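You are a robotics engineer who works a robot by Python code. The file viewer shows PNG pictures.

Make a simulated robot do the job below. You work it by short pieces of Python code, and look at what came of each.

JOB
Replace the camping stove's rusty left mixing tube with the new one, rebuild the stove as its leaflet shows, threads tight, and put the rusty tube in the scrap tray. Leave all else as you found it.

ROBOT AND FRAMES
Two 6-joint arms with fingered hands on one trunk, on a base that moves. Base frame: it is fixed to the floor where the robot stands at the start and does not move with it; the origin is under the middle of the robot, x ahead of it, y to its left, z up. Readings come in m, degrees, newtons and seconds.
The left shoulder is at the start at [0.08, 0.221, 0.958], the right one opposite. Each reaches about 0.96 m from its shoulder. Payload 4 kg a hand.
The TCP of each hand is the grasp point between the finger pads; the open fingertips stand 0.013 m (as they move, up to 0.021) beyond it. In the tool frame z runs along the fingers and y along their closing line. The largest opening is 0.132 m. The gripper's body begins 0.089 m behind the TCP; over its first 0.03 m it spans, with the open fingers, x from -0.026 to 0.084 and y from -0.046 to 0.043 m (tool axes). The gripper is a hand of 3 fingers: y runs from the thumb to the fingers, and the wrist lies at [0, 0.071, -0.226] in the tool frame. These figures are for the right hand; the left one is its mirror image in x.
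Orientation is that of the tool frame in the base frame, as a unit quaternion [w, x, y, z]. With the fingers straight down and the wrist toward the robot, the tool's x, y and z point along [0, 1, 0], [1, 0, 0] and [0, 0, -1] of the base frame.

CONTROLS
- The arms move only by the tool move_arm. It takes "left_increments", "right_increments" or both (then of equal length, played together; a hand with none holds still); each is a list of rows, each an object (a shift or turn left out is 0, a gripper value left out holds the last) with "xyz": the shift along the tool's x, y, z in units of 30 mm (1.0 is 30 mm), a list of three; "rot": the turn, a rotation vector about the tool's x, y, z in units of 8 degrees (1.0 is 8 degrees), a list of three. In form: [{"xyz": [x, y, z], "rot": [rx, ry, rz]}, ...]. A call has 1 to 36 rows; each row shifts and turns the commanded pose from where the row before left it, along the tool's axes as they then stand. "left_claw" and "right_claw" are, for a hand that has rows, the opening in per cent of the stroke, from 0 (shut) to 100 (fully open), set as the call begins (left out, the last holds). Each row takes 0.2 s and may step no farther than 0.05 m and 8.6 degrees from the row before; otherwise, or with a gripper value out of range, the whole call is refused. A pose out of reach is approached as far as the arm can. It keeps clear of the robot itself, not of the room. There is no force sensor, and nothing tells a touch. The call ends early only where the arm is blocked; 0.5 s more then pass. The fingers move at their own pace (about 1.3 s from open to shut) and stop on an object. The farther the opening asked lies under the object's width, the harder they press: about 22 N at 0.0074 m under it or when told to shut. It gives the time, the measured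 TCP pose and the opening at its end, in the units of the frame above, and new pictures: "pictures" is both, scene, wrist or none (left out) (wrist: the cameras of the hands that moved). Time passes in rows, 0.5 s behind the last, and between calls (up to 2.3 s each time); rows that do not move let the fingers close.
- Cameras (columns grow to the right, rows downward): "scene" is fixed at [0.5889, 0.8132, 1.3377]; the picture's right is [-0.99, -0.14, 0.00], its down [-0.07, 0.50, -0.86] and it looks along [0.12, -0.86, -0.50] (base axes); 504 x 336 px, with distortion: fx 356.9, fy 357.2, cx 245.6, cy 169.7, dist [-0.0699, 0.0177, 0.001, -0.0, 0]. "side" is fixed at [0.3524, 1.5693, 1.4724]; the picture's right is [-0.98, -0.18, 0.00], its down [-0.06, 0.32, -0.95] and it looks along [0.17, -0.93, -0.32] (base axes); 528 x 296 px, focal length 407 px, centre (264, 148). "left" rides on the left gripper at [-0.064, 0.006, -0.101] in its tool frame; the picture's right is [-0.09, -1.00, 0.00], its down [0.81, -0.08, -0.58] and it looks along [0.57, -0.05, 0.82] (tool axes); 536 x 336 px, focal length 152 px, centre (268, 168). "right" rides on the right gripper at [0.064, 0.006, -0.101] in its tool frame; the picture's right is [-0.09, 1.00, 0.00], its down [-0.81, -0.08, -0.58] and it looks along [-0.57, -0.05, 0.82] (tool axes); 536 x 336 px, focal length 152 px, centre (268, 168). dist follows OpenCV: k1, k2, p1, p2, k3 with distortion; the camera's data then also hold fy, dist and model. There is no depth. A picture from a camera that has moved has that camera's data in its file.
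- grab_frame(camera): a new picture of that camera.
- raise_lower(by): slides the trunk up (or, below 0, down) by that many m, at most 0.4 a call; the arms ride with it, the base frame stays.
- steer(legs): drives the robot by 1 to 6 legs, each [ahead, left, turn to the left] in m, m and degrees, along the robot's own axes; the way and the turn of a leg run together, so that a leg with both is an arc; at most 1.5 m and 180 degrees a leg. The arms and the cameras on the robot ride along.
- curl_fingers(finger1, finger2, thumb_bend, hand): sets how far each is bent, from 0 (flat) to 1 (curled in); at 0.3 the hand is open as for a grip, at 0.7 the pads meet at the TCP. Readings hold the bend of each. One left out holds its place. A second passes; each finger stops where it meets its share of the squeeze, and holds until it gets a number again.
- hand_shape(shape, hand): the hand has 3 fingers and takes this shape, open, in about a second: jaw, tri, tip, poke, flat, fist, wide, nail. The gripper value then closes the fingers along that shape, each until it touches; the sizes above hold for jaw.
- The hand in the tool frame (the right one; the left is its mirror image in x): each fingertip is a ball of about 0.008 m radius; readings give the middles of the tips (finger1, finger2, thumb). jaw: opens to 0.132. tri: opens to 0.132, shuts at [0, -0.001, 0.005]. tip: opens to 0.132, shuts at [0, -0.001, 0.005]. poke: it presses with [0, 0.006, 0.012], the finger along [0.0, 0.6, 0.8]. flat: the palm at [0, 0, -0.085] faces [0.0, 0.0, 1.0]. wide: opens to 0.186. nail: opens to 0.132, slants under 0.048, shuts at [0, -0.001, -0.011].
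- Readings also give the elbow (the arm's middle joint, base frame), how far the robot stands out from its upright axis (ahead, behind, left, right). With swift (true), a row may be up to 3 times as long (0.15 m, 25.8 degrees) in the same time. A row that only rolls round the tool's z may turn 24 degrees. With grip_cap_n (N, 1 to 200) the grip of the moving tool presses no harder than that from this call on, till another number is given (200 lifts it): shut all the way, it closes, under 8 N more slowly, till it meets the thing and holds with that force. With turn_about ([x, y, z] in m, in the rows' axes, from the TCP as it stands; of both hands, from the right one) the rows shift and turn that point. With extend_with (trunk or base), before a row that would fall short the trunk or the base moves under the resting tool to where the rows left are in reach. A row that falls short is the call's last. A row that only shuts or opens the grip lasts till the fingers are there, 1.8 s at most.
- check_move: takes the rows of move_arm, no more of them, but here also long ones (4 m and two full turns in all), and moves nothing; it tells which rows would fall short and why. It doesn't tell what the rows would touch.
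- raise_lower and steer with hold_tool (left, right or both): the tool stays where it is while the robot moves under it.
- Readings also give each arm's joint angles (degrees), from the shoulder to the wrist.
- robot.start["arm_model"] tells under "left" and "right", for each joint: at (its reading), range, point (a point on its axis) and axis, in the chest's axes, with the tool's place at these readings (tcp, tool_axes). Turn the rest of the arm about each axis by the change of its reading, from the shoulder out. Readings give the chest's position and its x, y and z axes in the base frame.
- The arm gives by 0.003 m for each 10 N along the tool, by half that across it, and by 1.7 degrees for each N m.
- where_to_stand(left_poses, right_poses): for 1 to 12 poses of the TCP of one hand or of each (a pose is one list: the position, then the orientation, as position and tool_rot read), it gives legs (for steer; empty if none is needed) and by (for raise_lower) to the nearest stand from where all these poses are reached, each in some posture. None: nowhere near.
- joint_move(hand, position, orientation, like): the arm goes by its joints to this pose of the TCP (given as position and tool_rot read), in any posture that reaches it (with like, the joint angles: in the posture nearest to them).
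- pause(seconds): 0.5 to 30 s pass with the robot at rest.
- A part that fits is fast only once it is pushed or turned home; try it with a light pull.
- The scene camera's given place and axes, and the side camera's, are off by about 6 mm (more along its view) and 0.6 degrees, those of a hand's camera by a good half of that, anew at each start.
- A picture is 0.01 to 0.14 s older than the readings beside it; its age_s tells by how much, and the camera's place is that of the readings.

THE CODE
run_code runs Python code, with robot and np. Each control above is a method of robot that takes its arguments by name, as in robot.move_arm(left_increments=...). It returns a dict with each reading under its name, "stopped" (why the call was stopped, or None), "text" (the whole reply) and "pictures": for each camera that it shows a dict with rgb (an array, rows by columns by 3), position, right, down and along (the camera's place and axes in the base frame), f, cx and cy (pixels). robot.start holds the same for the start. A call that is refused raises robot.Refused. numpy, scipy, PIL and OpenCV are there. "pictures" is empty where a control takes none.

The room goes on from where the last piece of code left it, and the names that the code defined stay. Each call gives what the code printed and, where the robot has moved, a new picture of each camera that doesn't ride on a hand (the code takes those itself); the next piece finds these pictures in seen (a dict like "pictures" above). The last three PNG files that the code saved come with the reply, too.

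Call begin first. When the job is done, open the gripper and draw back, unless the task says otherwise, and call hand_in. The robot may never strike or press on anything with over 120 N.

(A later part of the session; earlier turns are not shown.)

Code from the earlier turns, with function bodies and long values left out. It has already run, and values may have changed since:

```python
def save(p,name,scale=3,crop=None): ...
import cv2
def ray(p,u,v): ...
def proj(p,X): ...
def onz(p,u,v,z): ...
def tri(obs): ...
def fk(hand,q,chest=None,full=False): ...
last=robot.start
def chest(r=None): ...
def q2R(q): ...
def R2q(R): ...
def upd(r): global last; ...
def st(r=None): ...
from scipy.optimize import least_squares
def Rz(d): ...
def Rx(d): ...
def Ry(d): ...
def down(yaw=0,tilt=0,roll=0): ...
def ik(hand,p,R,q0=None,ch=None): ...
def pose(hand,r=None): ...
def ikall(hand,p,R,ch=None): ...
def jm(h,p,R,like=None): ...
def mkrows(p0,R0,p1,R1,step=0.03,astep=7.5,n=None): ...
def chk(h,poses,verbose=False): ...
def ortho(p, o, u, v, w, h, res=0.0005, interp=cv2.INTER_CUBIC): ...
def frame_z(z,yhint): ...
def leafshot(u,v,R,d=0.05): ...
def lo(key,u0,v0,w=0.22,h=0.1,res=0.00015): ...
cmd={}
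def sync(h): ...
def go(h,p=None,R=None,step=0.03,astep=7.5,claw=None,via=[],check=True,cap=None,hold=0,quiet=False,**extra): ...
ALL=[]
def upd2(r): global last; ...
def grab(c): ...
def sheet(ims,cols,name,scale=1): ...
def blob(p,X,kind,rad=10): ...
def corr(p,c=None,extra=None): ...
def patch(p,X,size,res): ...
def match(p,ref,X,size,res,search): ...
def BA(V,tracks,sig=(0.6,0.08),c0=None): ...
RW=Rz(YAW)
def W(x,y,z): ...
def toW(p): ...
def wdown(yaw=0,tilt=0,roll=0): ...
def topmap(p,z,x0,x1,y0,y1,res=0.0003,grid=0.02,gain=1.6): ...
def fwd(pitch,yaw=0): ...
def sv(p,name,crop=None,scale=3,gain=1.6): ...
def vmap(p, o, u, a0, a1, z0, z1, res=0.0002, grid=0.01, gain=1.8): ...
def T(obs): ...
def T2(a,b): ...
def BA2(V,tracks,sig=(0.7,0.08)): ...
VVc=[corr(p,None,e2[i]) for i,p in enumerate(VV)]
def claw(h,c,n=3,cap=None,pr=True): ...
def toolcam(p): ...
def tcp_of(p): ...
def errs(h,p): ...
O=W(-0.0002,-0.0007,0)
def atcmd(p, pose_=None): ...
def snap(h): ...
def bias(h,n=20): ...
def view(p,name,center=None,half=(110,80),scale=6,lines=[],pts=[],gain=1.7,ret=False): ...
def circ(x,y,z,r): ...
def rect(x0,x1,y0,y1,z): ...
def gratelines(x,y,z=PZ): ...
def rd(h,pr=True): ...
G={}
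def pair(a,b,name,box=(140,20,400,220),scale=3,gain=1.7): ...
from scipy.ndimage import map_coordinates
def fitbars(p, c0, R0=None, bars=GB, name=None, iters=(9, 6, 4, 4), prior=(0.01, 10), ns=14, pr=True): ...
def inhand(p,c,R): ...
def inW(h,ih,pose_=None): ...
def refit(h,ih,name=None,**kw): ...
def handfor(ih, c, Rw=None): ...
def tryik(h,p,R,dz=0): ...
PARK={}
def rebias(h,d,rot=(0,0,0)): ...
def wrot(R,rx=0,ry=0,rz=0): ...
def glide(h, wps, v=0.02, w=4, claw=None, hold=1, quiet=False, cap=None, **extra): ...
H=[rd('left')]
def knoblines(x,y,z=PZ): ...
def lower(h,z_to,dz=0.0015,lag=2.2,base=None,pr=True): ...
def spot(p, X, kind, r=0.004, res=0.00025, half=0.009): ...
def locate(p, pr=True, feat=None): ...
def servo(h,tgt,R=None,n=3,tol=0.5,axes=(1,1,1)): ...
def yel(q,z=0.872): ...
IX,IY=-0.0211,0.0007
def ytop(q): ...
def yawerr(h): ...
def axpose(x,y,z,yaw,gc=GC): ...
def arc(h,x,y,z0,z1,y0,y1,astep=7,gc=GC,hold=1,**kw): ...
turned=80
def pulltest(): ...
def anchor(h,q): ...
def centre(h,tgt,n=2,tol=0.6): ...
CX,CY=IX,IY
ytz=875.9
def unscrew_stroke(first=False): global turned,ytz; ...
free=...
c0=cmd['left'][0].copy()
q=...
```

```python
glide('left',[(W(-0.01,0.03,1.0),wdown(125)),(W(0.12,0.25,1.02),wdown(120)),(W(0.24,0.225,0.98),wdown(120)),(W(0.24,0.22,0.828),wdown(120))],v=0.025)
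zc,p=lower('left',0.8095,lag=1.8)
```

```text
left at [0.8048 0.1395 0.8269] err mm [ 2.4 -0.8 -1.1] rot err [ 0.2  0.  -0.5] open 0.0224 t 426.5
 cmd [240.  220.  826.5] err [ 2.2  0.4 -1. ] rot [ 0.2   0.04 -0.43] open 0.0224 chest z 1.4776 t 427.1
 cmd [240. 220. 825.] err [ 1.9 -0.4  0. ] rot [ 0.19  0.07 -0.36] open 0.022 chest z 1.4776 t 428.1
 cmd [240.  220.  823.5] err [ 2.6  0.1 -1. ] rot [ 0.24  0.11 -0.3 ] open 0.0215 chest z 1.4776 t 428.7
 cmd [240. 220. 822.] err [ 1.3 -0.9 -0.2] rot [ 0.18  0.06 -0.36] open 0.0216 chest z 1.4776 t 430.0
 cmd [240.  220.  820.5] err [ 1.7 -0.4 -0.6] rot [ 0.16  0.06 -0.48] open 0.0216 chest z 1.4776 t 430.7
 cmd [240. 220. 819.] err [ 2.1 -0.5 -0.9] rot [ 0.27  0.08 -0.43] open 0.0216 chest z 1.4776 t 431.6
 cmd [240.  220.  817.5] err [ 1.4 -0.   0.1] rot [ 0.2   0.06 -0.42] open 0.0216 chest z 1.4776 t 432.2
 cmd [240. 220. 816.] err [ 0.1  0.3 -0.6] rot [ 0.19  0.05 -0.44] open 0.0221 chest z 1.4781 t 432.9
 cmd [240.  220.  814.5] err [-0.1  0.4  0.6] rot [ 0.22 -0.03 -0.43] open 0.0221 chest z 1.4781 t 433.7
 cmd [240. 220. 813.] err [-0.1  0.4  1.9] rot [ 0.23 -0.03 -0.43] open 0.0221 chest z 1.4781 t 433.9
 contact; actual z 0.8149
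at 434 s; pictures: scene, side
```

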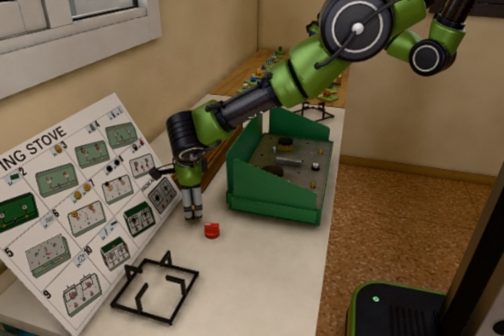

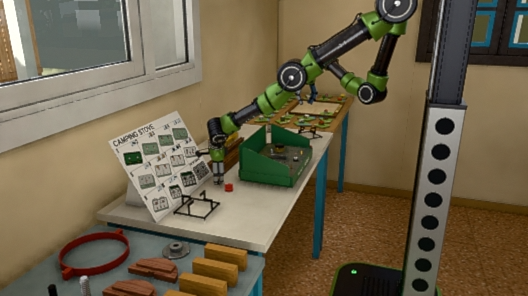

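```python
go('left',W(0.24,0.22,0.8145),hold=1,quiet=True);a=rd('left')
claw('left',32);PARK['ign']=cmd['left'];G['ign_park']=rd('left')
pair(a,G['ign_park'],'a.png',(200,90,340,210),5.5)
glide('left',[(W(0.24,0.22,0.99),None),(W(0.1,0.2,1.02),wdown(120)),(W(0.076,0.09,1.0),wdown(110))],v=0.025)
glide('left',[(W(0.076,0.09,0.91),wdown(110))],claw=54,hold=2);q=locate(rd('left'));G['headL_hover']=q
view(q,'b.png',W(0.076,0.09,0.87),(90,70),8,[circ(0.076,0.0907,z,0.0275) for z in(0.851,0.870,0.878)],gain=2.0)
```

```text
ik fail row 0 [  6.  47.   0.  12.  49. -52.  85.] 0.012
Traceback (most recent call last):
  File "code65", line 2, in <module>
    go('left',W(0.24,0.22,0.8145),hold=1,quiet=True);a=rd('left')
    ~~^^^^^^^^^^^^^^^^^^^^^^^^^^^^^^^^^^^^^^^^^^^^^^
  File "code18", line 9, in go
    if check and not chk(h,poses): raise RuntimeError('path not reachable')
                                   ^^^^^^^^^^^^^^^^^^^^^^^^^^^^^^^^^^^^^^^^
RuntimeError: path not reachable
at 434 s; pictures: none, as the robot has not moved
```

```python
print(last['left_joint angles'])
go('left',W(0.24,0.22,0.8145),hold=1,quiet=True,check=False);a=rd('left')
claw('left',32);PARK['ign']=cmd['left'];G['ign_park']=rd('left')
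pair(a,G['ign_park'],'a.png',(200,90,340,210),5.5)
go('left',W(0.24,0.22,0.85),step=0.01,check=False)
glide('left',[(W(0.24,0.22,0.99),None),(W(0.1,0.2,1.02),wdown(120)),(W(0.076,0.09,1.0),wdown(110))],v=0.025)
glide('left',[(W(0.076,0.09,0.91),wdown(110))],claw=54,hold=2);q=locate(rd('left'));G['headL_hover']=q
view(q,'b.png',W(0.076,0.09,0.87),(90,70),8,[circ(0.076,0.0907,z,0.0275) for z in(0.851,0.870,0.878)],gain=2.0)
```

```text
[6.3, 47.4, 0.0, 11.3, 48.3, -52.1, 84.3]
 cmd [240.  220.  814.5] err [0.2 0.8 1.3] rot [ 0.22  0.18 -0.45] open 0.0221 chest z 1.4771 t 434.6
left claw 32 open 0.0419 tips [[-12.5, 29.1, 4.7], [12.1, 29.5, 5.6], [-0.2, -29.4, 3.4]] bend [0.57, 0.57, 0.57] t 436.1
 cmd [240.  220.  814.5] err [0.3 0.7 1.3] rot [ 0.21  0.18 -0.45] open 0.0419 chest z 1.4771 t 436.1
left at [0.8029 0.14   0.8511] err mm [ 0.5 -0.3  1.1] rot err [ 0.2  0.  -0.5] open 0.0419 t 438.2
left at [0.622  0.036  1.0007] err mm [0.5 0.9 0.7] rot err [0.3 0.1 0.1] open 0.0419 t 442.4
left at [0.6208 0.0369 0.9122] err mm [-0.7  1.8  2.2] rot err [0.3 0.3 0.1] open 0.0712 t 444.5
 cmd [ 76.  90. 910.] err [-0.5  1.3  1.8] rot [0.31 0.23 0.04] open 0.0712 chest z 1.4773 t 444.5
  loc n 7 tcp [ 75.5  91.1 911.5] shift [-0.51  0.19  0.01  0.   -0.    0.01] res 0.15
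b.png crop 181 70 scale 8
at 445 s; pictures: scene, side, a.png, b.png
```

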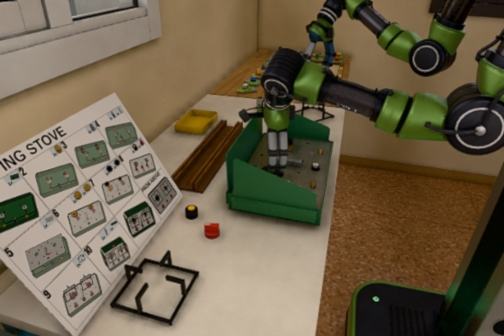

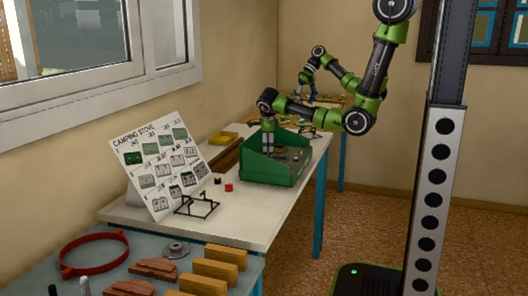

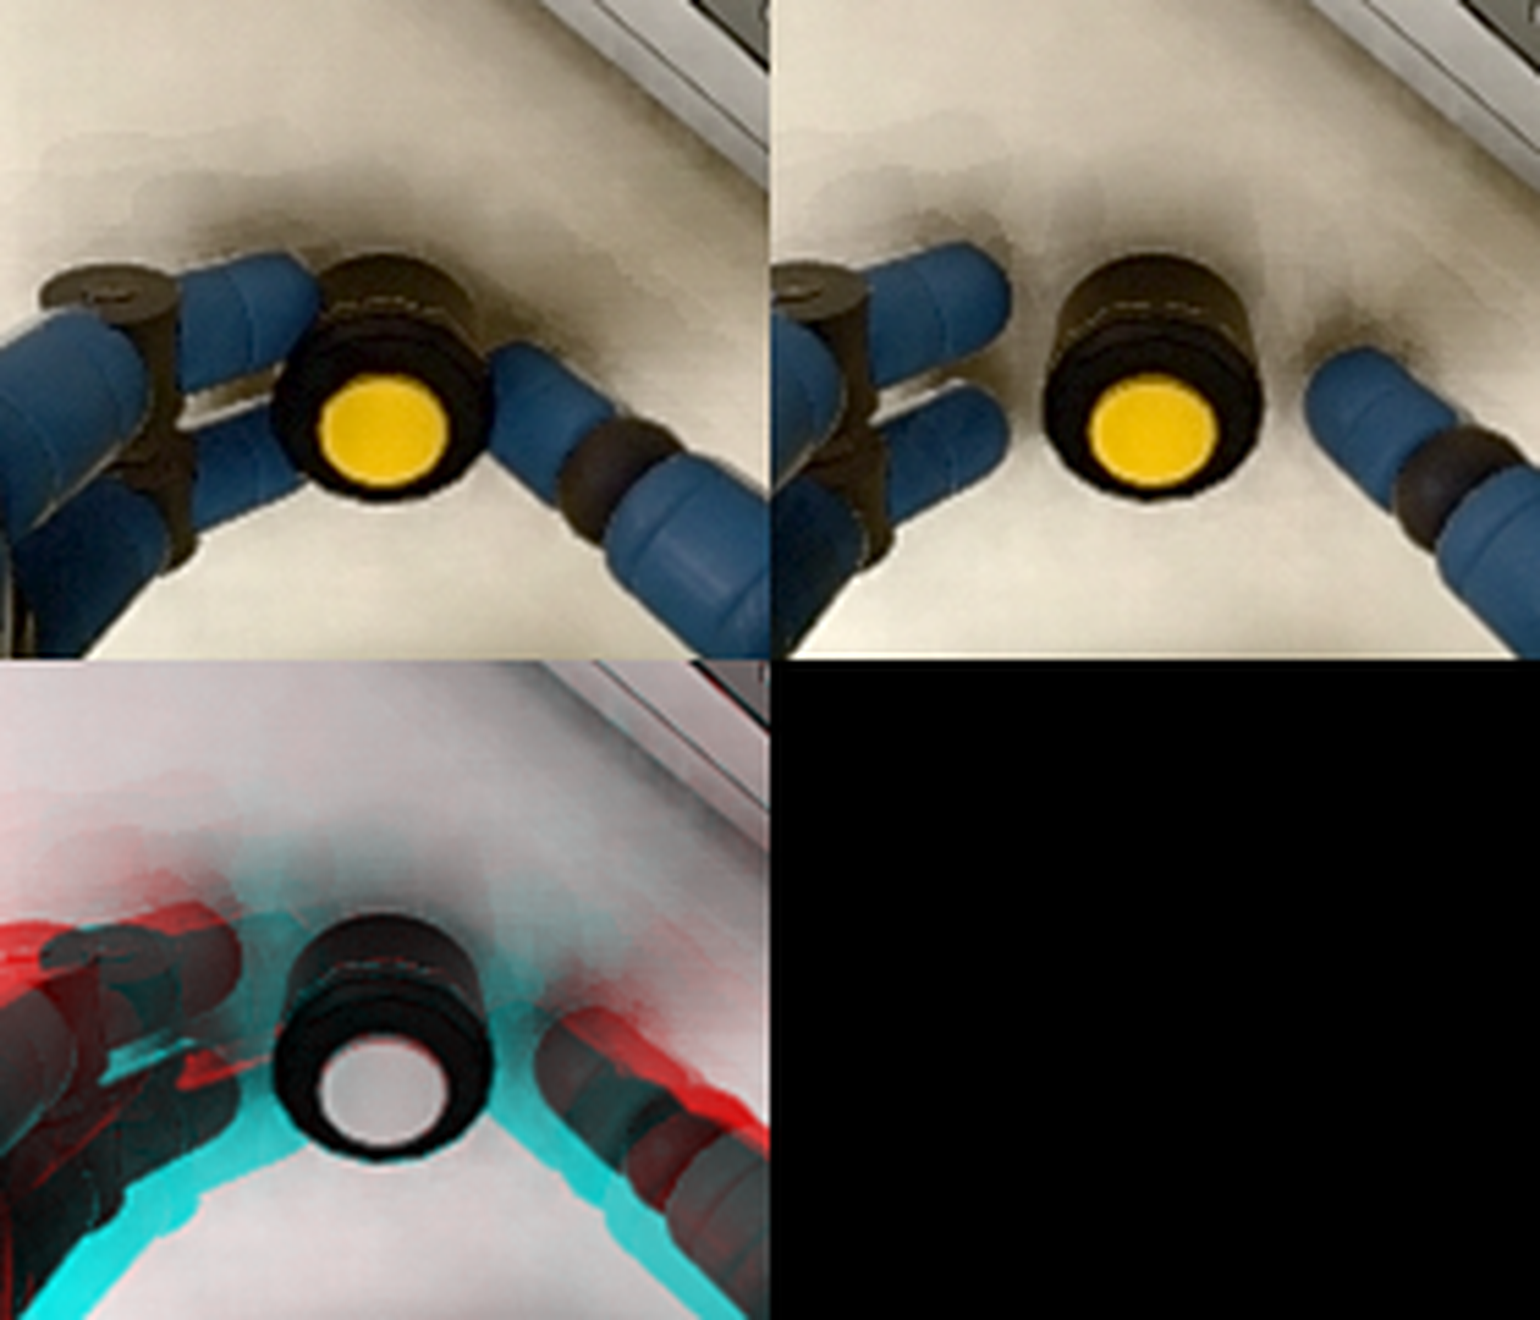

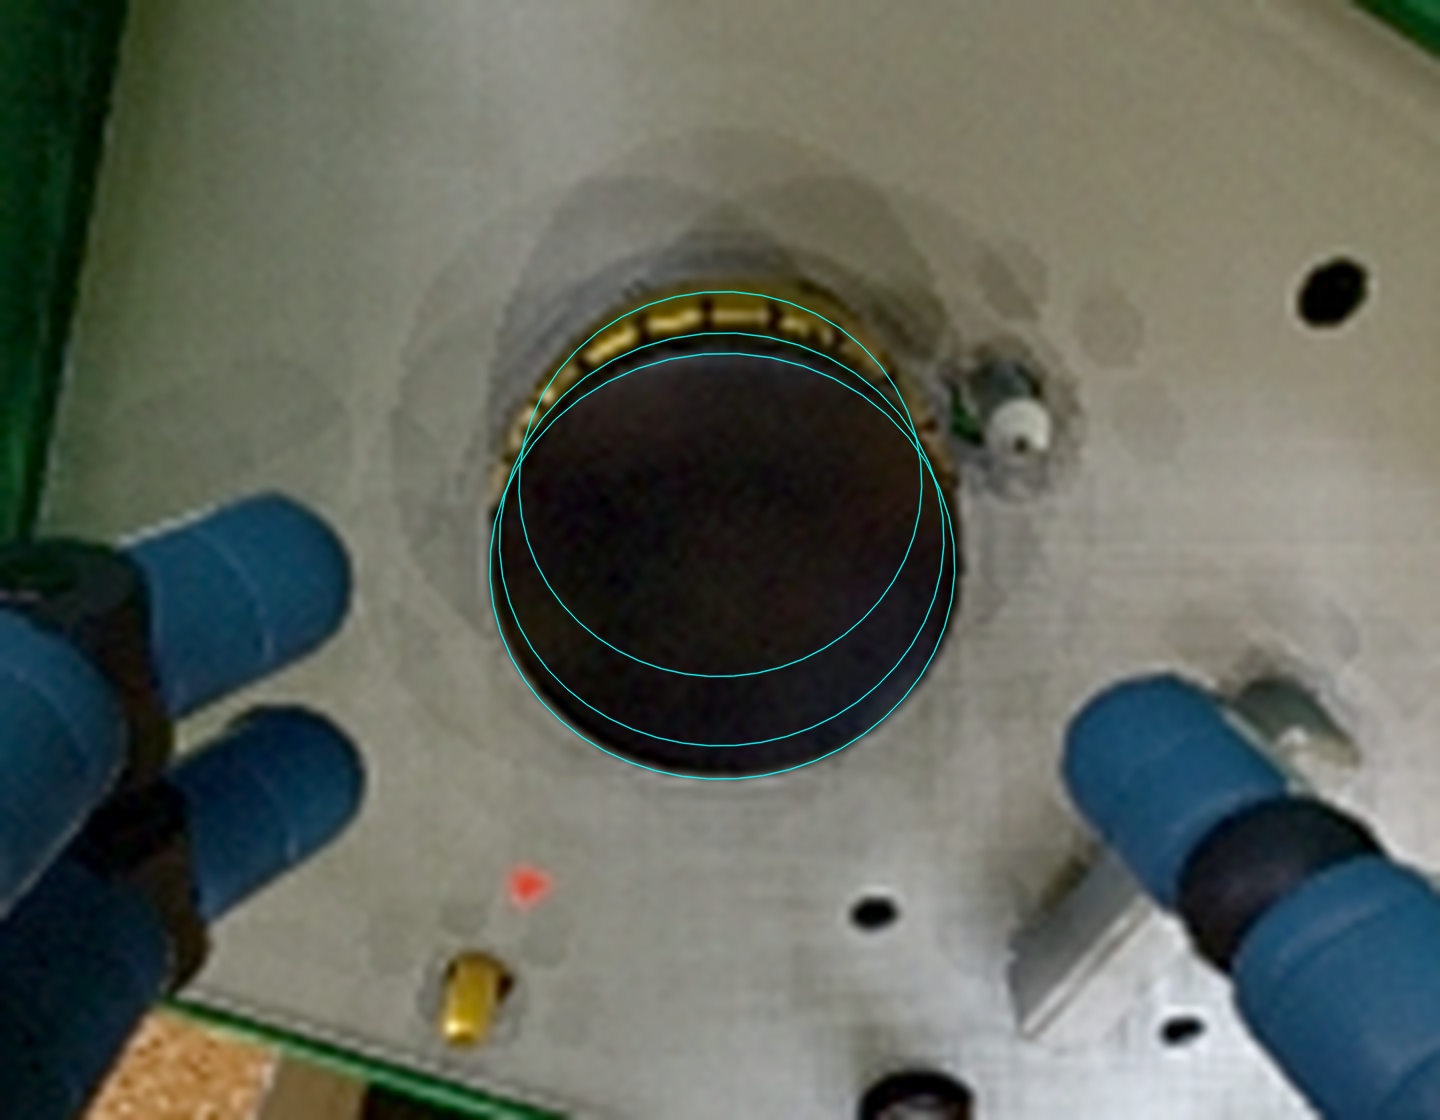

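```python
print('back top L',T([(VVc[8],958/3,95/3),(VVc[0],921/3,118/3)]))
print('back top R',T([(VVc[8],1320/3,709/3),(VVc[3],464,420-336),(VVc[6],499,851-672)]))
print('left top back',T([(VVc[8],889/3,102/3),(VVc[4],573-536,345-336)]))
print('left front top',T([(VVc[8],587/3,399/3),(VVc[1],473/3,130/3)]))
print('right top back',T([(VVc[8],1293/3,768/3),(VVc[3],450,452-336),(VVc[6],483,866-672)]))
sv(ALL[-1],'a.png');sv(grab('side'),'b.png',(210,80,330,200),9,1.3);sv(grab('scene'),'c.png',(200,60,360,230),7,1.3)
```

```text
back top L (array([169.6, 168.1, 943.5]), [0.0006, 0.0006])
back top R (array([ 170.2, -168.8,  944.6]), [0.0009, 0.0008, 0.0001])
left top back (array([146.2, 181.3, 944.3]), [0.0002, 0.0002])
left front top (array([-38. , 180.1, 892.4]), [0.0001, 0.0001])
right top back (array([ 145.6, -193.3,  941.5]), [0.0005, 0.0009, 0.0008])
at 445 s; pictures: a.png, b.png, c.png
```

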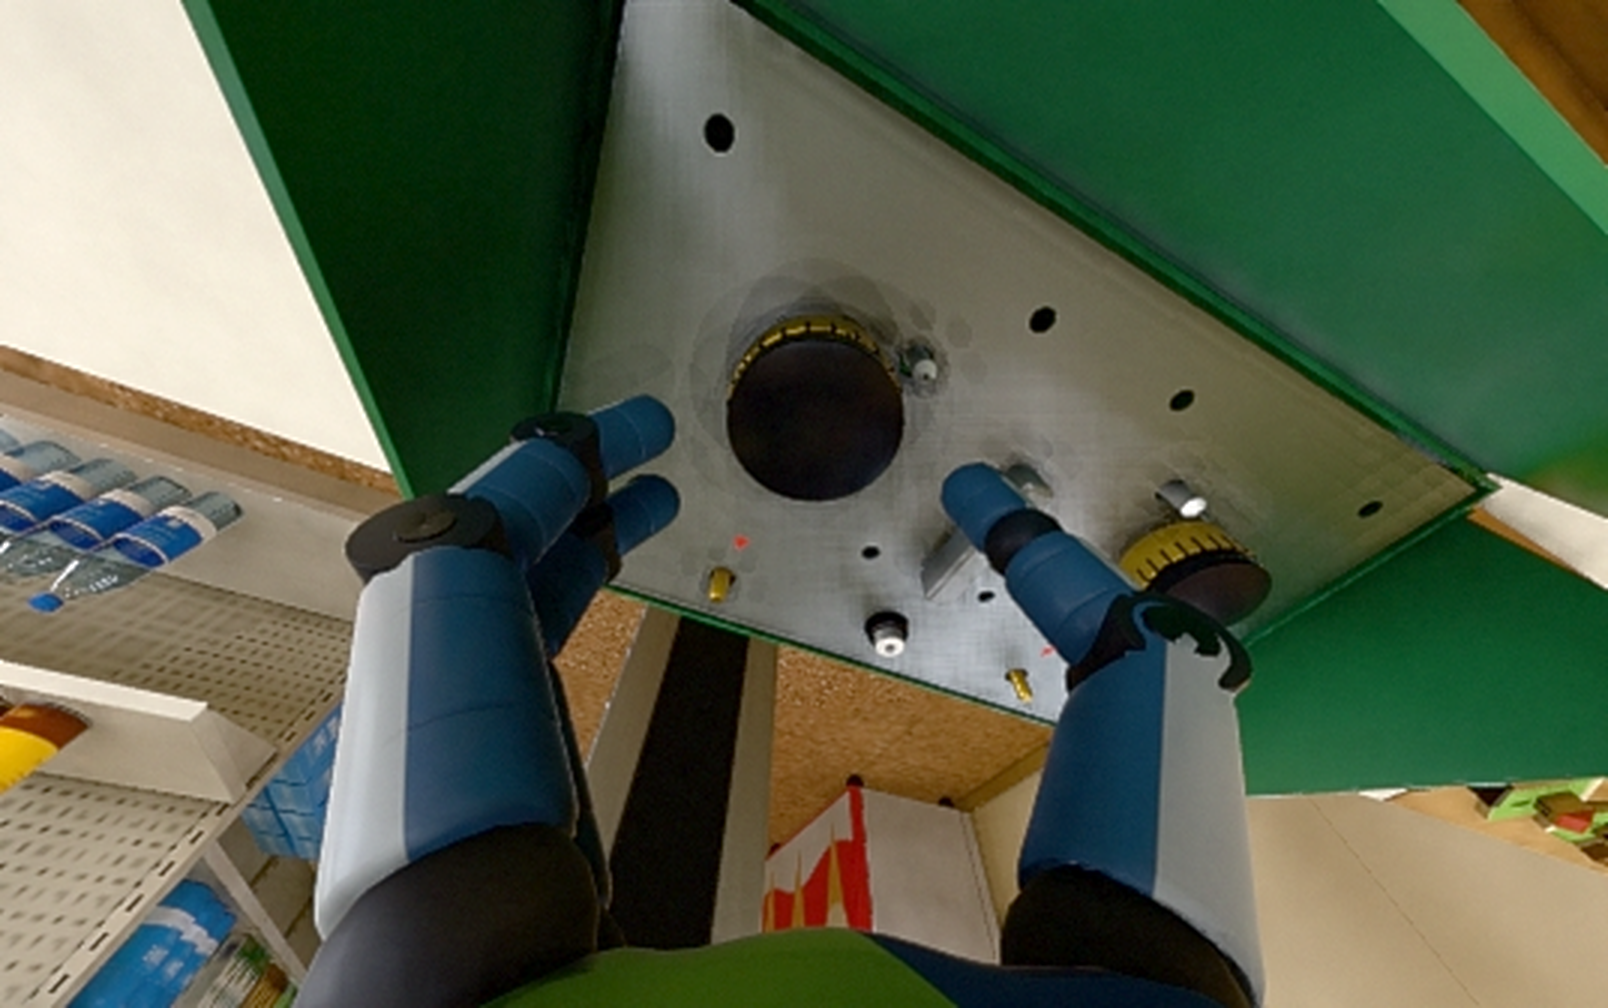

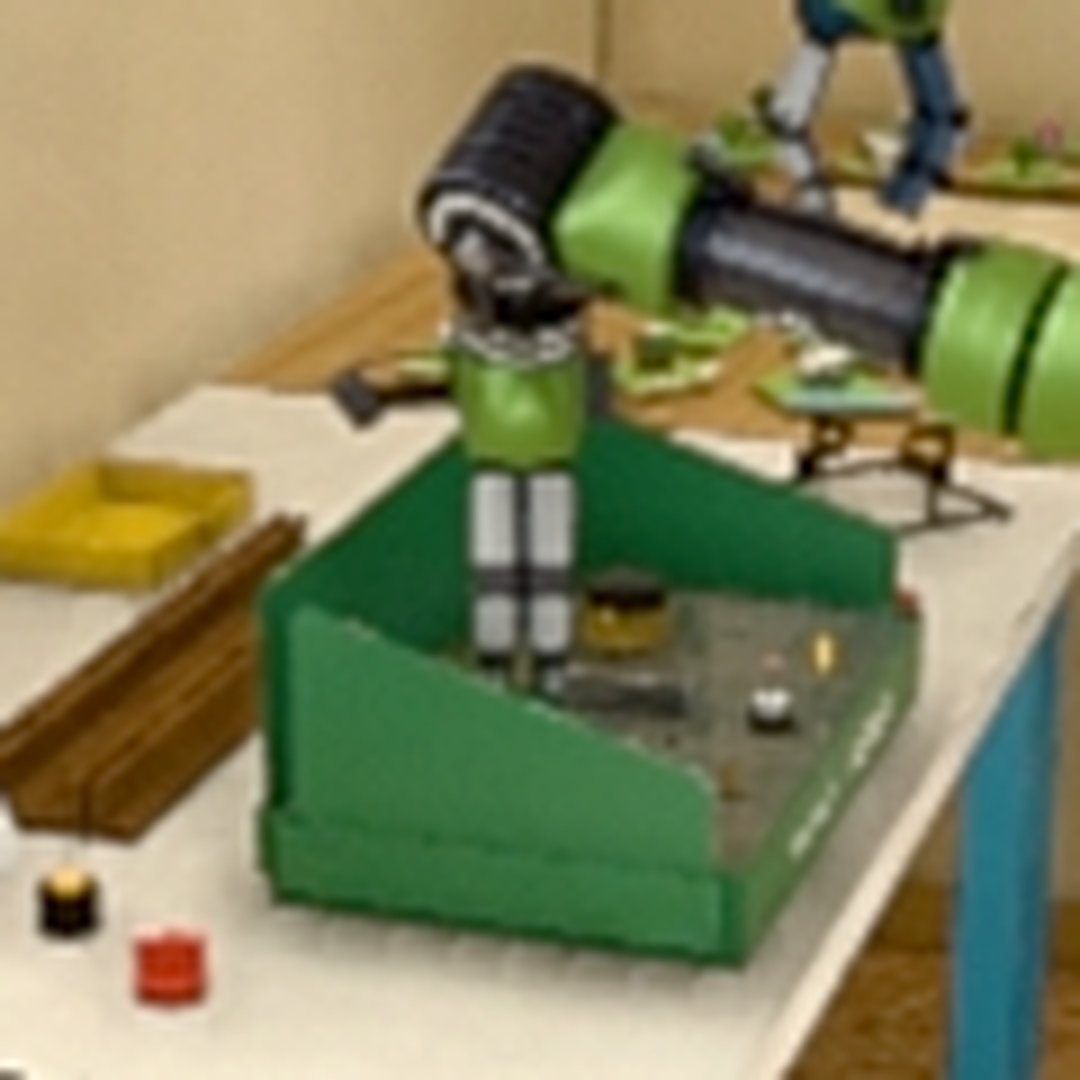

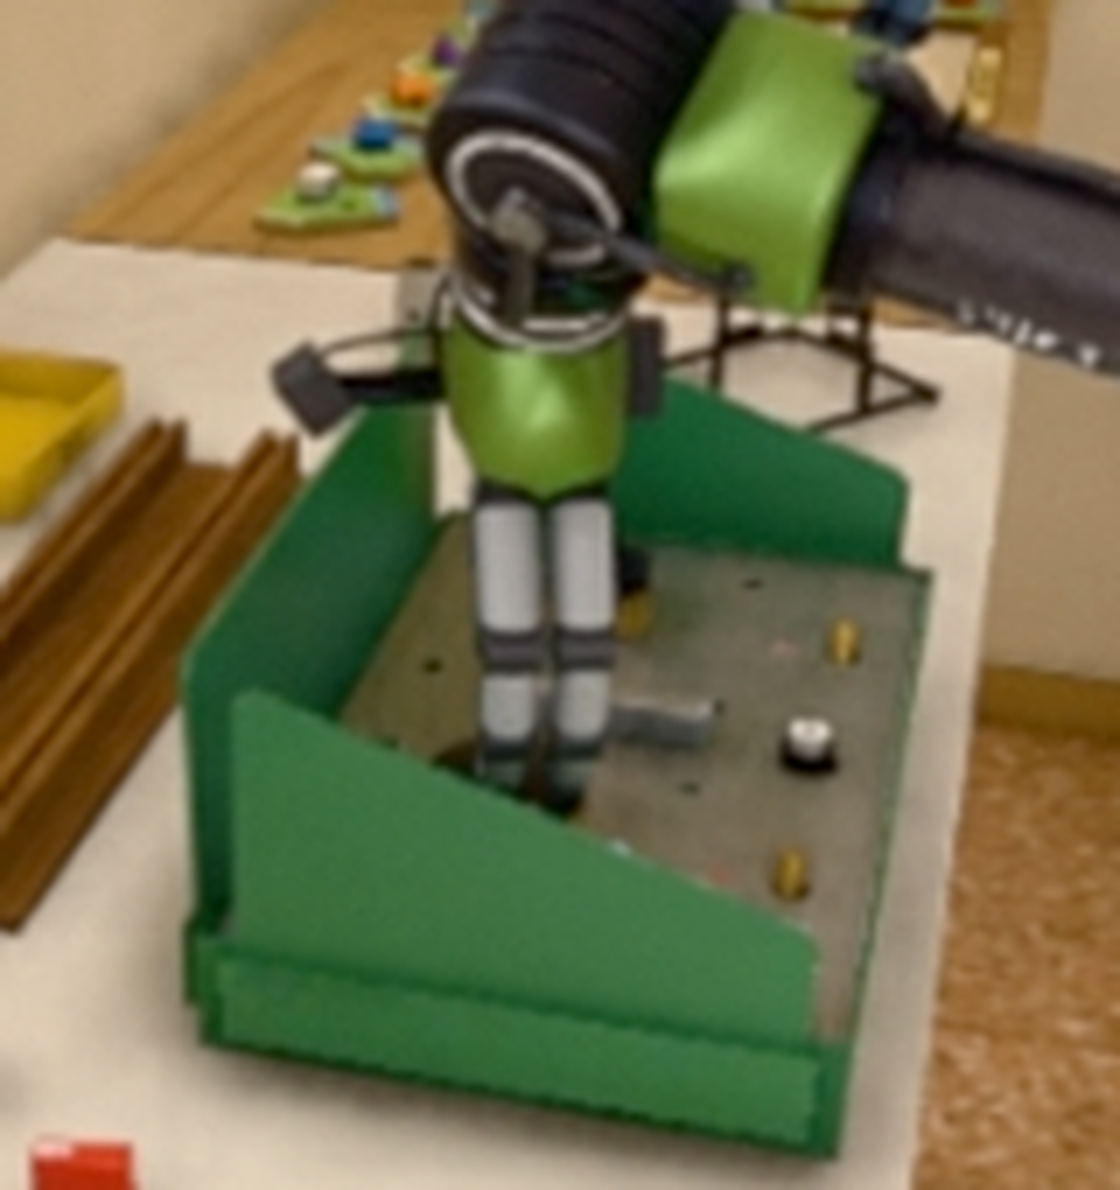

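```python
def fitcirc(q,c,r,z=None,dark_inside=True,rng=0.003,angs=None,free_r=True,name=None,chan=None,pr=True,thr=6):
    # circle on the level plane z: edge points by the strongest radial step, then a robust fit
    q=corr(q);g=cv2.cvtColor(q['rgb'],cv2.COLOR_RGB2GRAY).astype(float) if chan is None else chan(q['rgb'].astype(float))
    c=np.array(c,float);x=np.array([c[0],c[1],r]);z=c[2]
    for it,rg in enumerate((rng,rng/2)):
        pts=[]
        for a in np.radians(angs if angs is not None else np.arange(0,360,5)):
            s=np.arange(-rg-0.001,rg+0.001,0.0001);X=O+(RW@np.stack([x[0]+(x[2]+s)*np.cos(a),x[1]+(x[2]+s)*np.sin(a),z+0*s])).T
            uv=proj(q,X)
            if uv.min()<1 or uv[:,0].max()>535 or uv[:,1].max()>335: continue
            I=map_coordinates(g,[uv[:,1]-.5,uv[:,0]-.5],order=3);d=(I[10:]-I[:-10])*(1 if dark_inside else -1);i=np.argmax(d)
            if d[i]>thr and 0<i<len(d)-1: pts.append(toW(X[i+5])[:2])
        pts=np.array(pts)
        s_=least_squares(lambda v:np.r_[(np.linalg.norm(pts-v[:2]/1000,axis=1)-v[2]/1000)/0.0002,(v[2]/1000-r)/(0.002 if free_r else 0.00002)],x*1000,loss='cauchy');x=s_.x/1000
    if pr: print('  circle',(x*1000).round(1),'z',z,'n',len(pts),'inl',int((np.abs(s_.fun[:-1])<2).sum()))
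    if name: view(q,name,W(x[0],x[1],z),(70,55),10,[circ(x[0],x[1],z,x[2])],[W(*p_,z) for p_ in pts],gain=2)
    return x
for pp in H+[q]:
    qq=locate(pp,False);fitcirc(qq,[0.076,0.0907,0.877],0.0275,angs=np.arange(90,270,5))
HLx,HLy=0.076,0.0907
t,R=axpose(HLx,HLy,0.866,100)
go('left',t+[0,0,0.02],R,step=0.008,quiet=True);go('left',t,R,step=0.005,hold=1,quiet=True)
q=centre('left',axpose(HLx,HLy,0.865,100)[0]);G['headL_open']=q
claw('left',0,3);q=locate(rd('left'));G['headL0']=q
c0=cmd['left'][0].copy()
for dz in(0.002,0.004):
    go('left',c0+[0,0,dz],hold=1,quiet=True);q=locate(rd('left'))
pair(G['headL0'],q,'a.png',(180,70,360,220),4.3)
```

```text
circle [76.9 90.5 28.2] z 0.877 n 36 inl 36
  circle [76.8 91.1 28.1] z 0.877 n 31 inl 26
  circle [77.9 90.6 29.5] z 0.877 n 31 inl 25
  circle [76.5 90.3 28.3] z 0.877 n 36 inl 36
  centred n 6 off [0.1 0.4 0.6]
left claw 0 open 0.0495 tips [[-11.8, 34.3, 5.0], [12.0, 32.7, 4.4], [-0.5, -32.3, 2.3]] bend [0.54, 0.55, 0.55] t 449.8
 cmd [ 75.4  88.9 864.4] err [-0.4  0.4 -0.1] rot [ 0.23  0.19 -0.01] open 0.0495 chest z 1.4773 t 449.8
  loc n 6 tcp [ 75.3  89.  863.7] shift [ 0.26 -0.52 -0.5  -0.05  0.07 -0.07] res 0.2
 cmd [ 75.4  88.9 866.4] err [ 0.9 -0.3 -1.1] rot [0.23 0.22 0.01] open 0.0499 chest z 1.4773 t 450.4
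  loc n 6 tcp [ 75.3  89.2 865.5] shift [-0.17  0.57 -0.27 -0.06  0.    0.01] res 0.23
 cmd [ 75.4  88.9 868.4] err [-0.5  0.4 -1.5] rot [0.24 0.13 0.  ] open 0.0499 chest z 1.4773 t 450.9
  loc n 6 tcp [ 75.   89.3 867.2] shift [ 0.39  0.88  0.04 -0.09  0.04  0.06] res 0.28
at 451 s; pictures: scene, side, a.png
```

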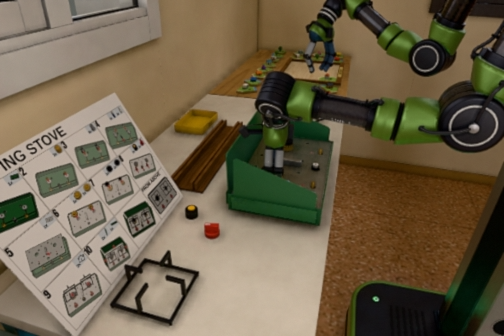

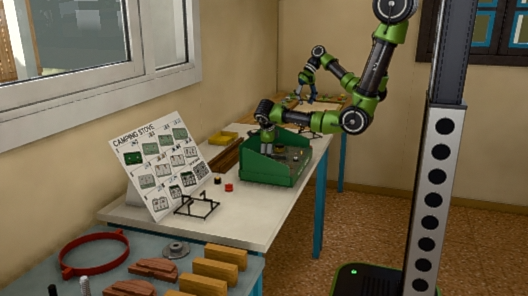

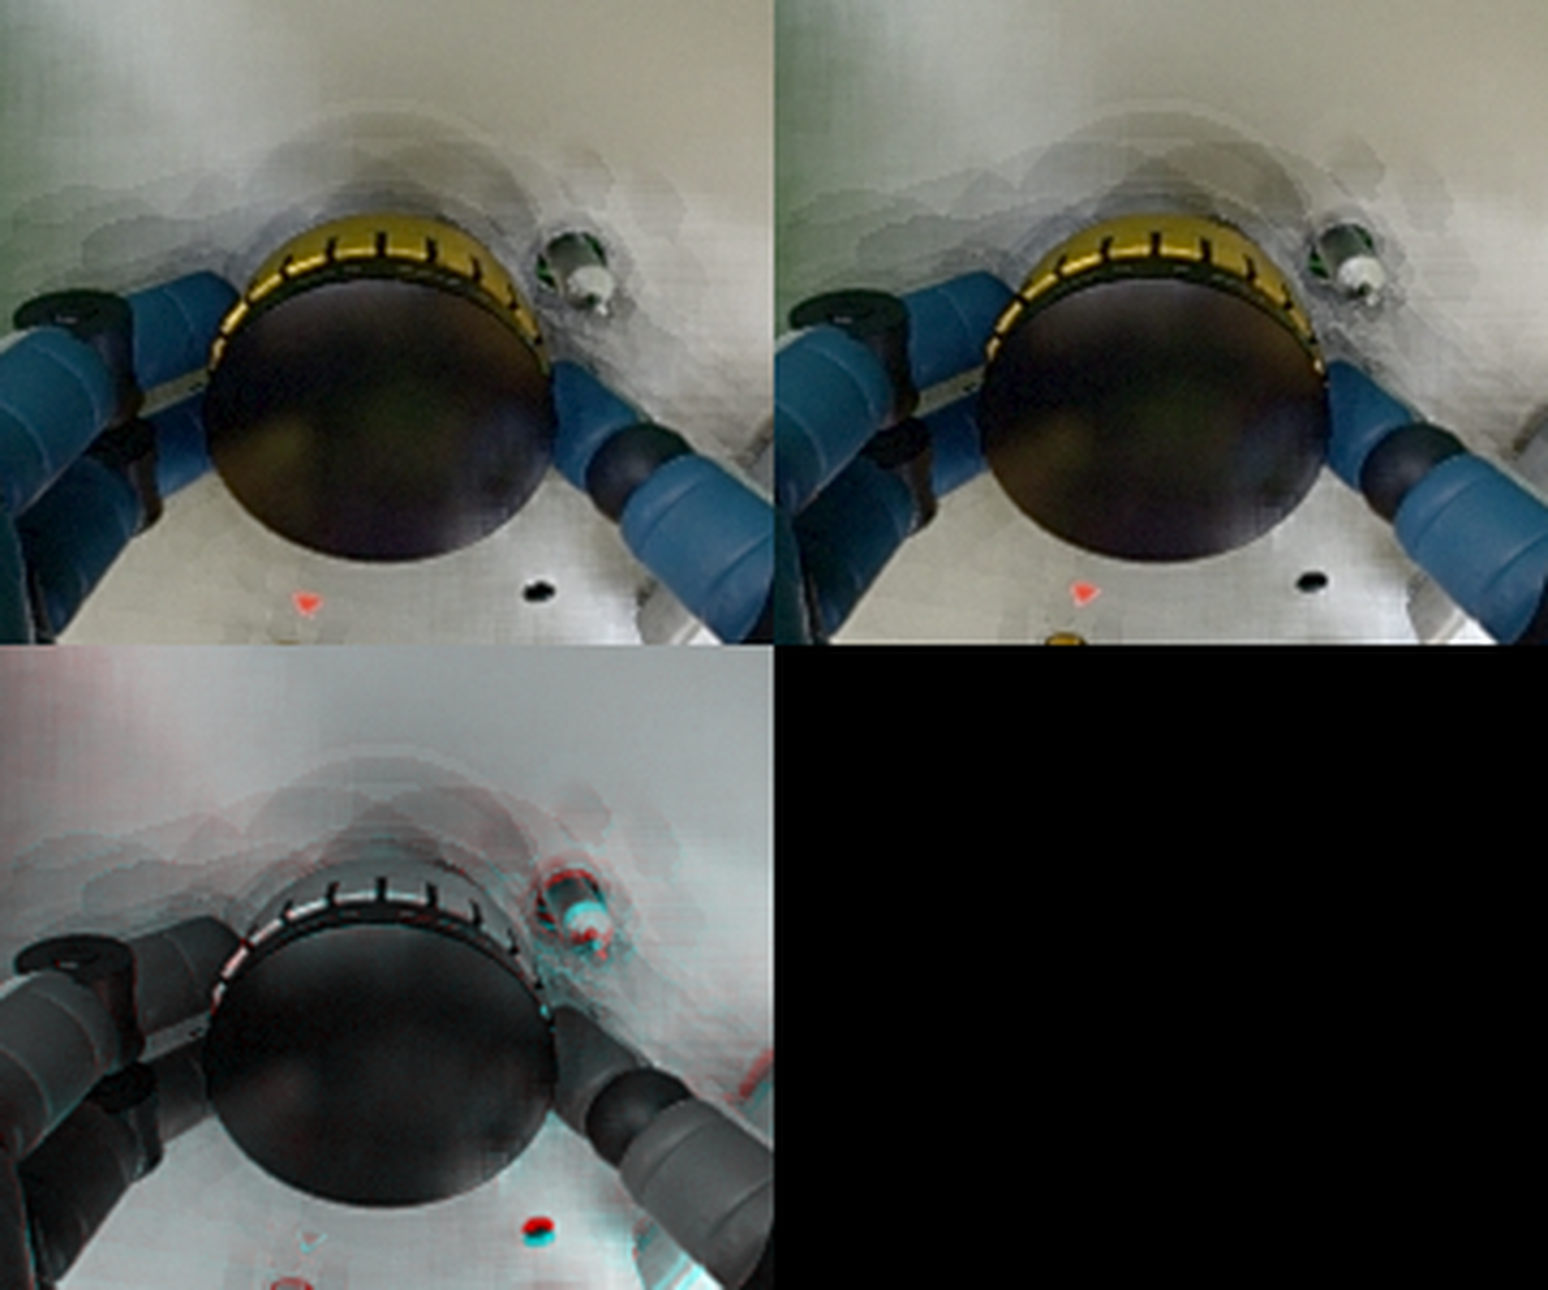

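```python
HS=[]
for dz in(0.008,0.014,0.025,0.05,0.09):
    go('left',c0+[0,0,dz],step=0.003 if dz<0.03 else 0.008,hold=1,quiet=True);q=locate(rd('left'));HS.append(q)
pair(G['headL0'],q,'a.png',(180,50,360,220),4.3)
sv(grab('scene'),'b.png',(220,90,350,210),9,1.3)
```

```text
cmd [ 75.4  88.9 872.4] err [-0.1  0.2 -1.3] rot [ 0.24  0.21 -0.05] open 0.0499 chest z 1.4773 t 451.7
  loc n 6 tcp [ 75.4  89.2 871.6] shift [ 0.56  0.6   0.43 -0.1   0.02  0.04] res 0.55
 cmd [ 75.4  88.9 878.4] err [-0.9 -0.6  0.5] rot [0.21 0.2  0.02] open 0.0499 chest z 1.4773 t 452.4
  loc n 6 tcp [ 75.2  88.7 878. ] shift [ 1.06 -0.23 -0.84 -0.04  0.03  0.  ] res 0.26
 cmd [ 75.4  88.9 889.4] err [ 0.4  0.8 -0.5] rot [ 0.25  0.23 -0.03] open 0.0499 chest z 1.4773 t 453.6
  loc n 5 tcp [ 75.4  89.6 889. ] shift [-0.55 -0.27 -0.02 -0.04  0.05 -0.03] res 0.17
 cmd [ 75.4  88.9 914.4] err [ 0.4 -0.7 -0. ] rot [ 0.25  0.2  -0.02] open 0.0499 chest z 1.4773 t 455.2
  loc n 5 tcp [ 75.5  88.9 914.7] shift [-0.53  1.4   1.02 -0.01  0.1  -0.  ] res 0.25
 cmd [ 75.4  88.9 954.4] err [ 0.4 -0.7 -0. ] rot [ 0.3   0.2  -0.03] open 0.0499 chest z 1.4773 t 456.7
  loc n 5 tcp [ 75.5  88.3 954.4] shift [-1.05  0.58  0.7  -0.04  0.07  0.01] res 0.26
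at 457 s; pictures: scene, side, a.png, b.png
```

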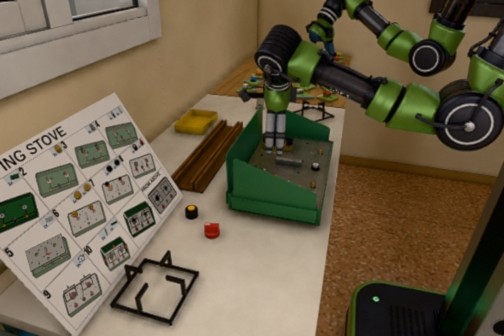

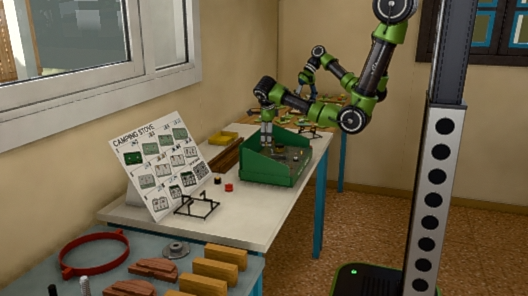

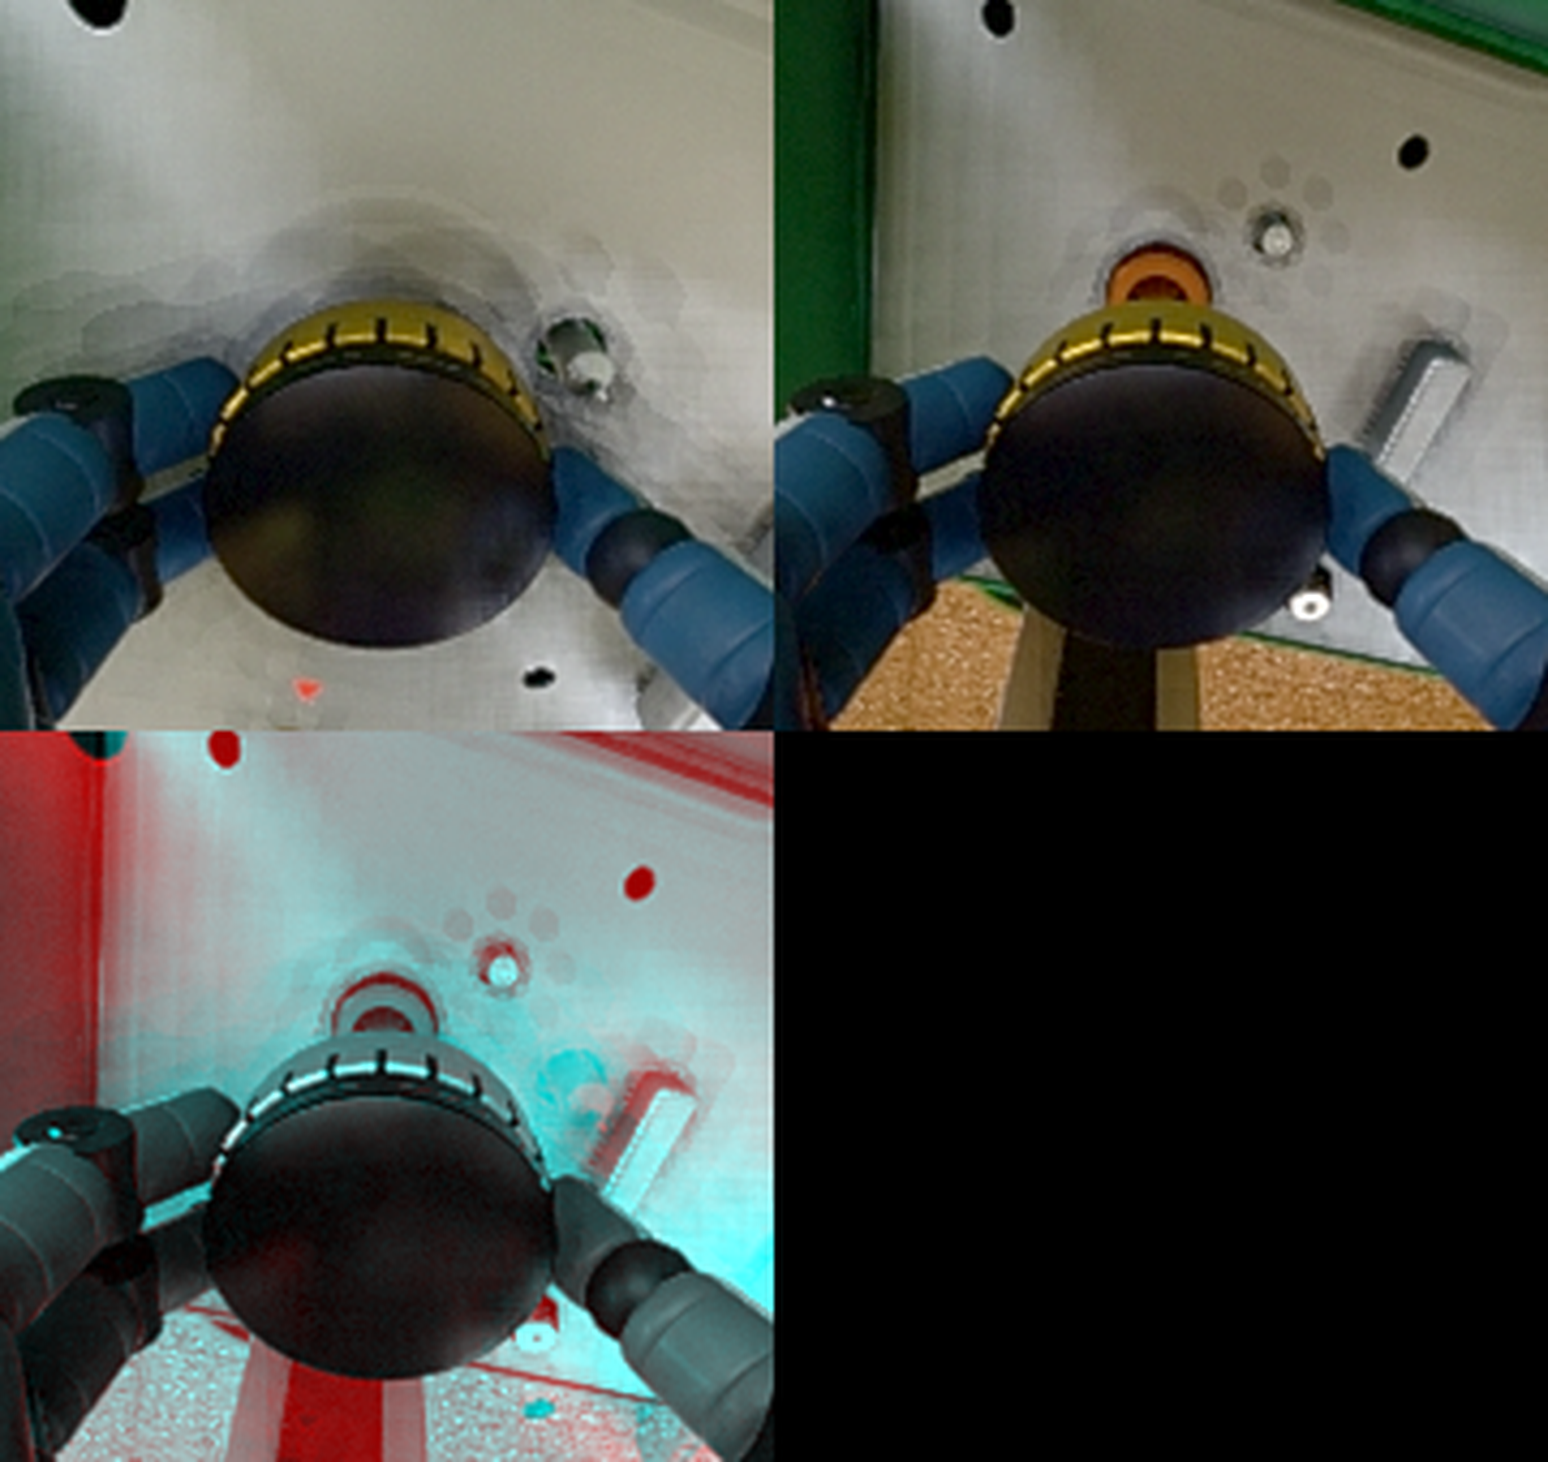

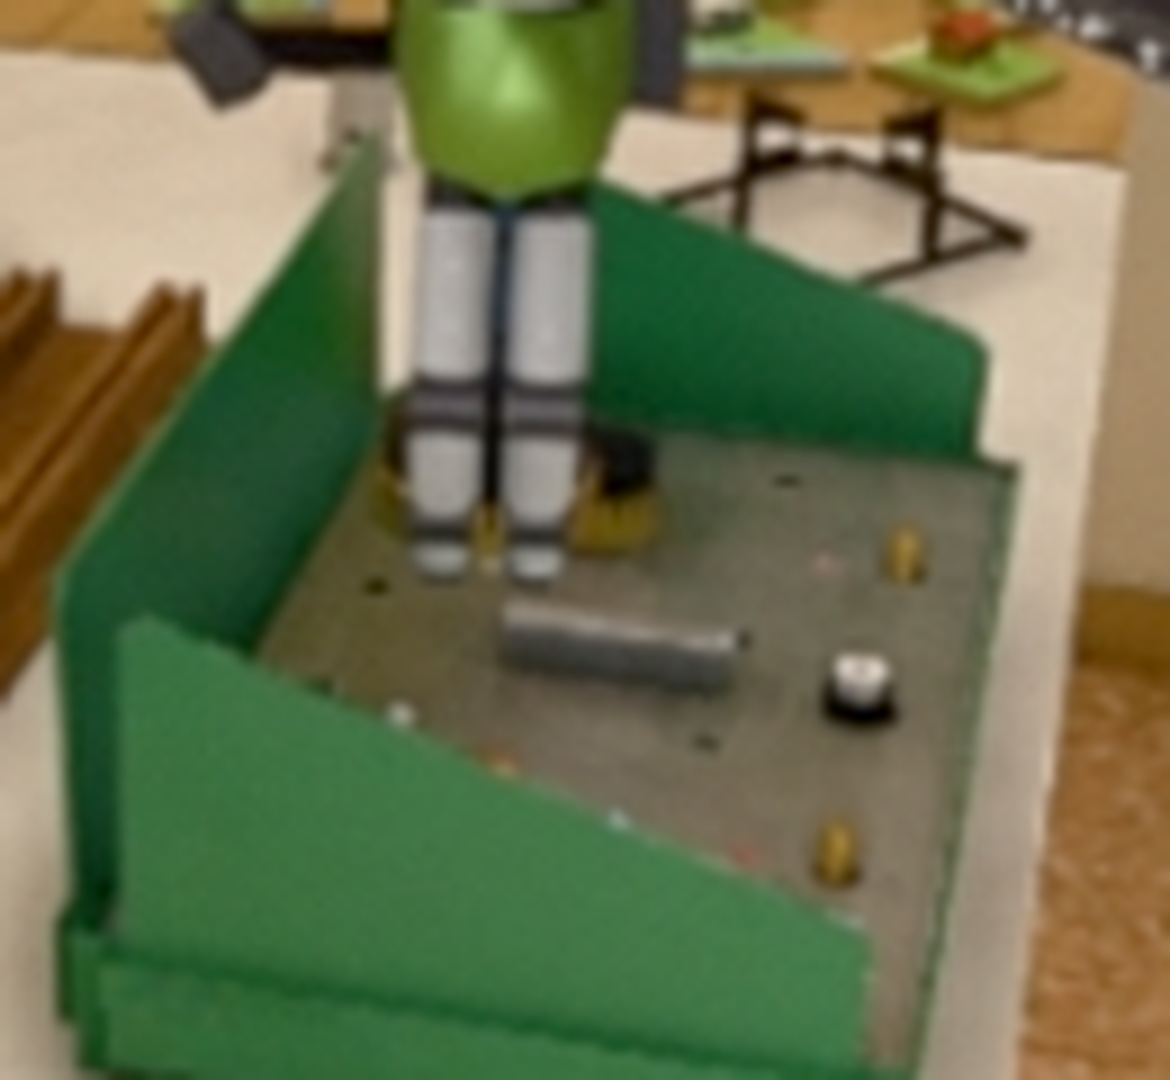

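```python
print(tryik('left',W(0.19,0.345,0.814),wdown(170)),tryik('left',W(0.19,0.345,0.99),wdown(165)))
glide('left',[(W(0.07,0.09,1.0),wdown(105)),(W(0.15,0.3,1.0),wdown(150)),(W(0.19,0.345,0.93),wdown(168)),(W(0.19,0.345,0.838),wdown(168))],v=0.018,w=4)
sv(grab('side'),'b.png',(180,140,260,220),12,1.2)
zc,p=lower('left',0.810,dz=0.002,lag=1.8)
pair(G['headL0'],p,'a.png',(180,50,360,220),4.3)
```

```text
([16.0, 23.0, 0.0, 55.0, 24.0, -44.0, 141.0], 0.0) ([17.0, 22.0, 0.0, 86.0, 21.0, -74.0, 148.0], 0.0)
left at [0.7731 0.2704 0.8391] err mm [ 2.3 -0.8  1.1] rot err [ 0.2 -0.   0. ] open 0.0495 t 462.9
 cmd [190. 345. 836.] err [ 2.1  0.1 -0.4] rot [ 0.17 -0.01 -0.03] open 0.0495 chest z 1.4765 t 463.5
 cmd [190. 345. 834.] err [ 2.  -0.2  1.4] rot [ 0.16 -0.04 -0.02] open 0.0495 chest z 1.4765 t 464.0
 cmd [190. 345. 832.] err [1.3 1.  0.9] rot [ 0.17  0.02 -0.04] open 0.0495 chest z 1.4765 t 464.5
 cmd [190. 345. 830.] err [0.8 0.4 0.5] rot [ 0.17 -0.05 -0.01] open 0.0495 chest z 1.4765 t 465.0
 cmd [190. 345. 828.] err [0.9 0.4 0.5] rot [ 0.16 -0.   -0.08] open 0.0495 chest z 1.4765 t 465.7
 cmd [190. 345. 826.] err [ 0.5  0.2 -0.2] rot [ 0.22 -0.06 -0.01] open 0.0495 chest z 1.4765 t 466.3
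 cmd [190. 345. 824.] err [-0.2  0.5  0.9] rot [ 0.25  0.01 -0.03] open 0.0495 chest z 1.4765 t 466.9
 cmd [190. 345. 822.] err [1.4 1.3 0.3] rot [ 0.2  -0.   -0.05] open 0.0495 chest z 1.4765 t 467.5
 cmd [190. 345. 820.] err [0.5 1.  0.9] rot [ 0.2  -0.04 -0.  ] open 0.0495 chest z 1.4765 t 467.9
 cmd [190. 345. 818.] err [ 0.3  0.6 -0.3] rot [ 0.22 -0.04 -0.05] open 0.0495 chest z 1.4765 t 468.5
 cmd [190. 345. 816.] err [ 0.6 -0.   0.2] rot [ 0.19 -0.03 -0.09] open 0.0495 chest z 1.4765 t 469.3
 cmd [190. 345. 814.] err [0.2 0.8 0.2] rot [ 0.22 -0.01 -0.05] open 0.0495 chest z 1.4766 t 469.7
 cmd [190. 345. 812.] err [0.3 0.2 1.7] rot [ 0.37  0.13 -0.06] open 0.0495 chest z 1.4791 t 470.5
 cmd [190. 345. 810.] err [-0.1  0.3  3.5] rot [ 0.29  0.03 -0.15] open 0.0494 chest z 1.4775 t 471.0
 contact; actual z 0.8135
at 471 s; pictures: scene, side, b.png, a.png
```

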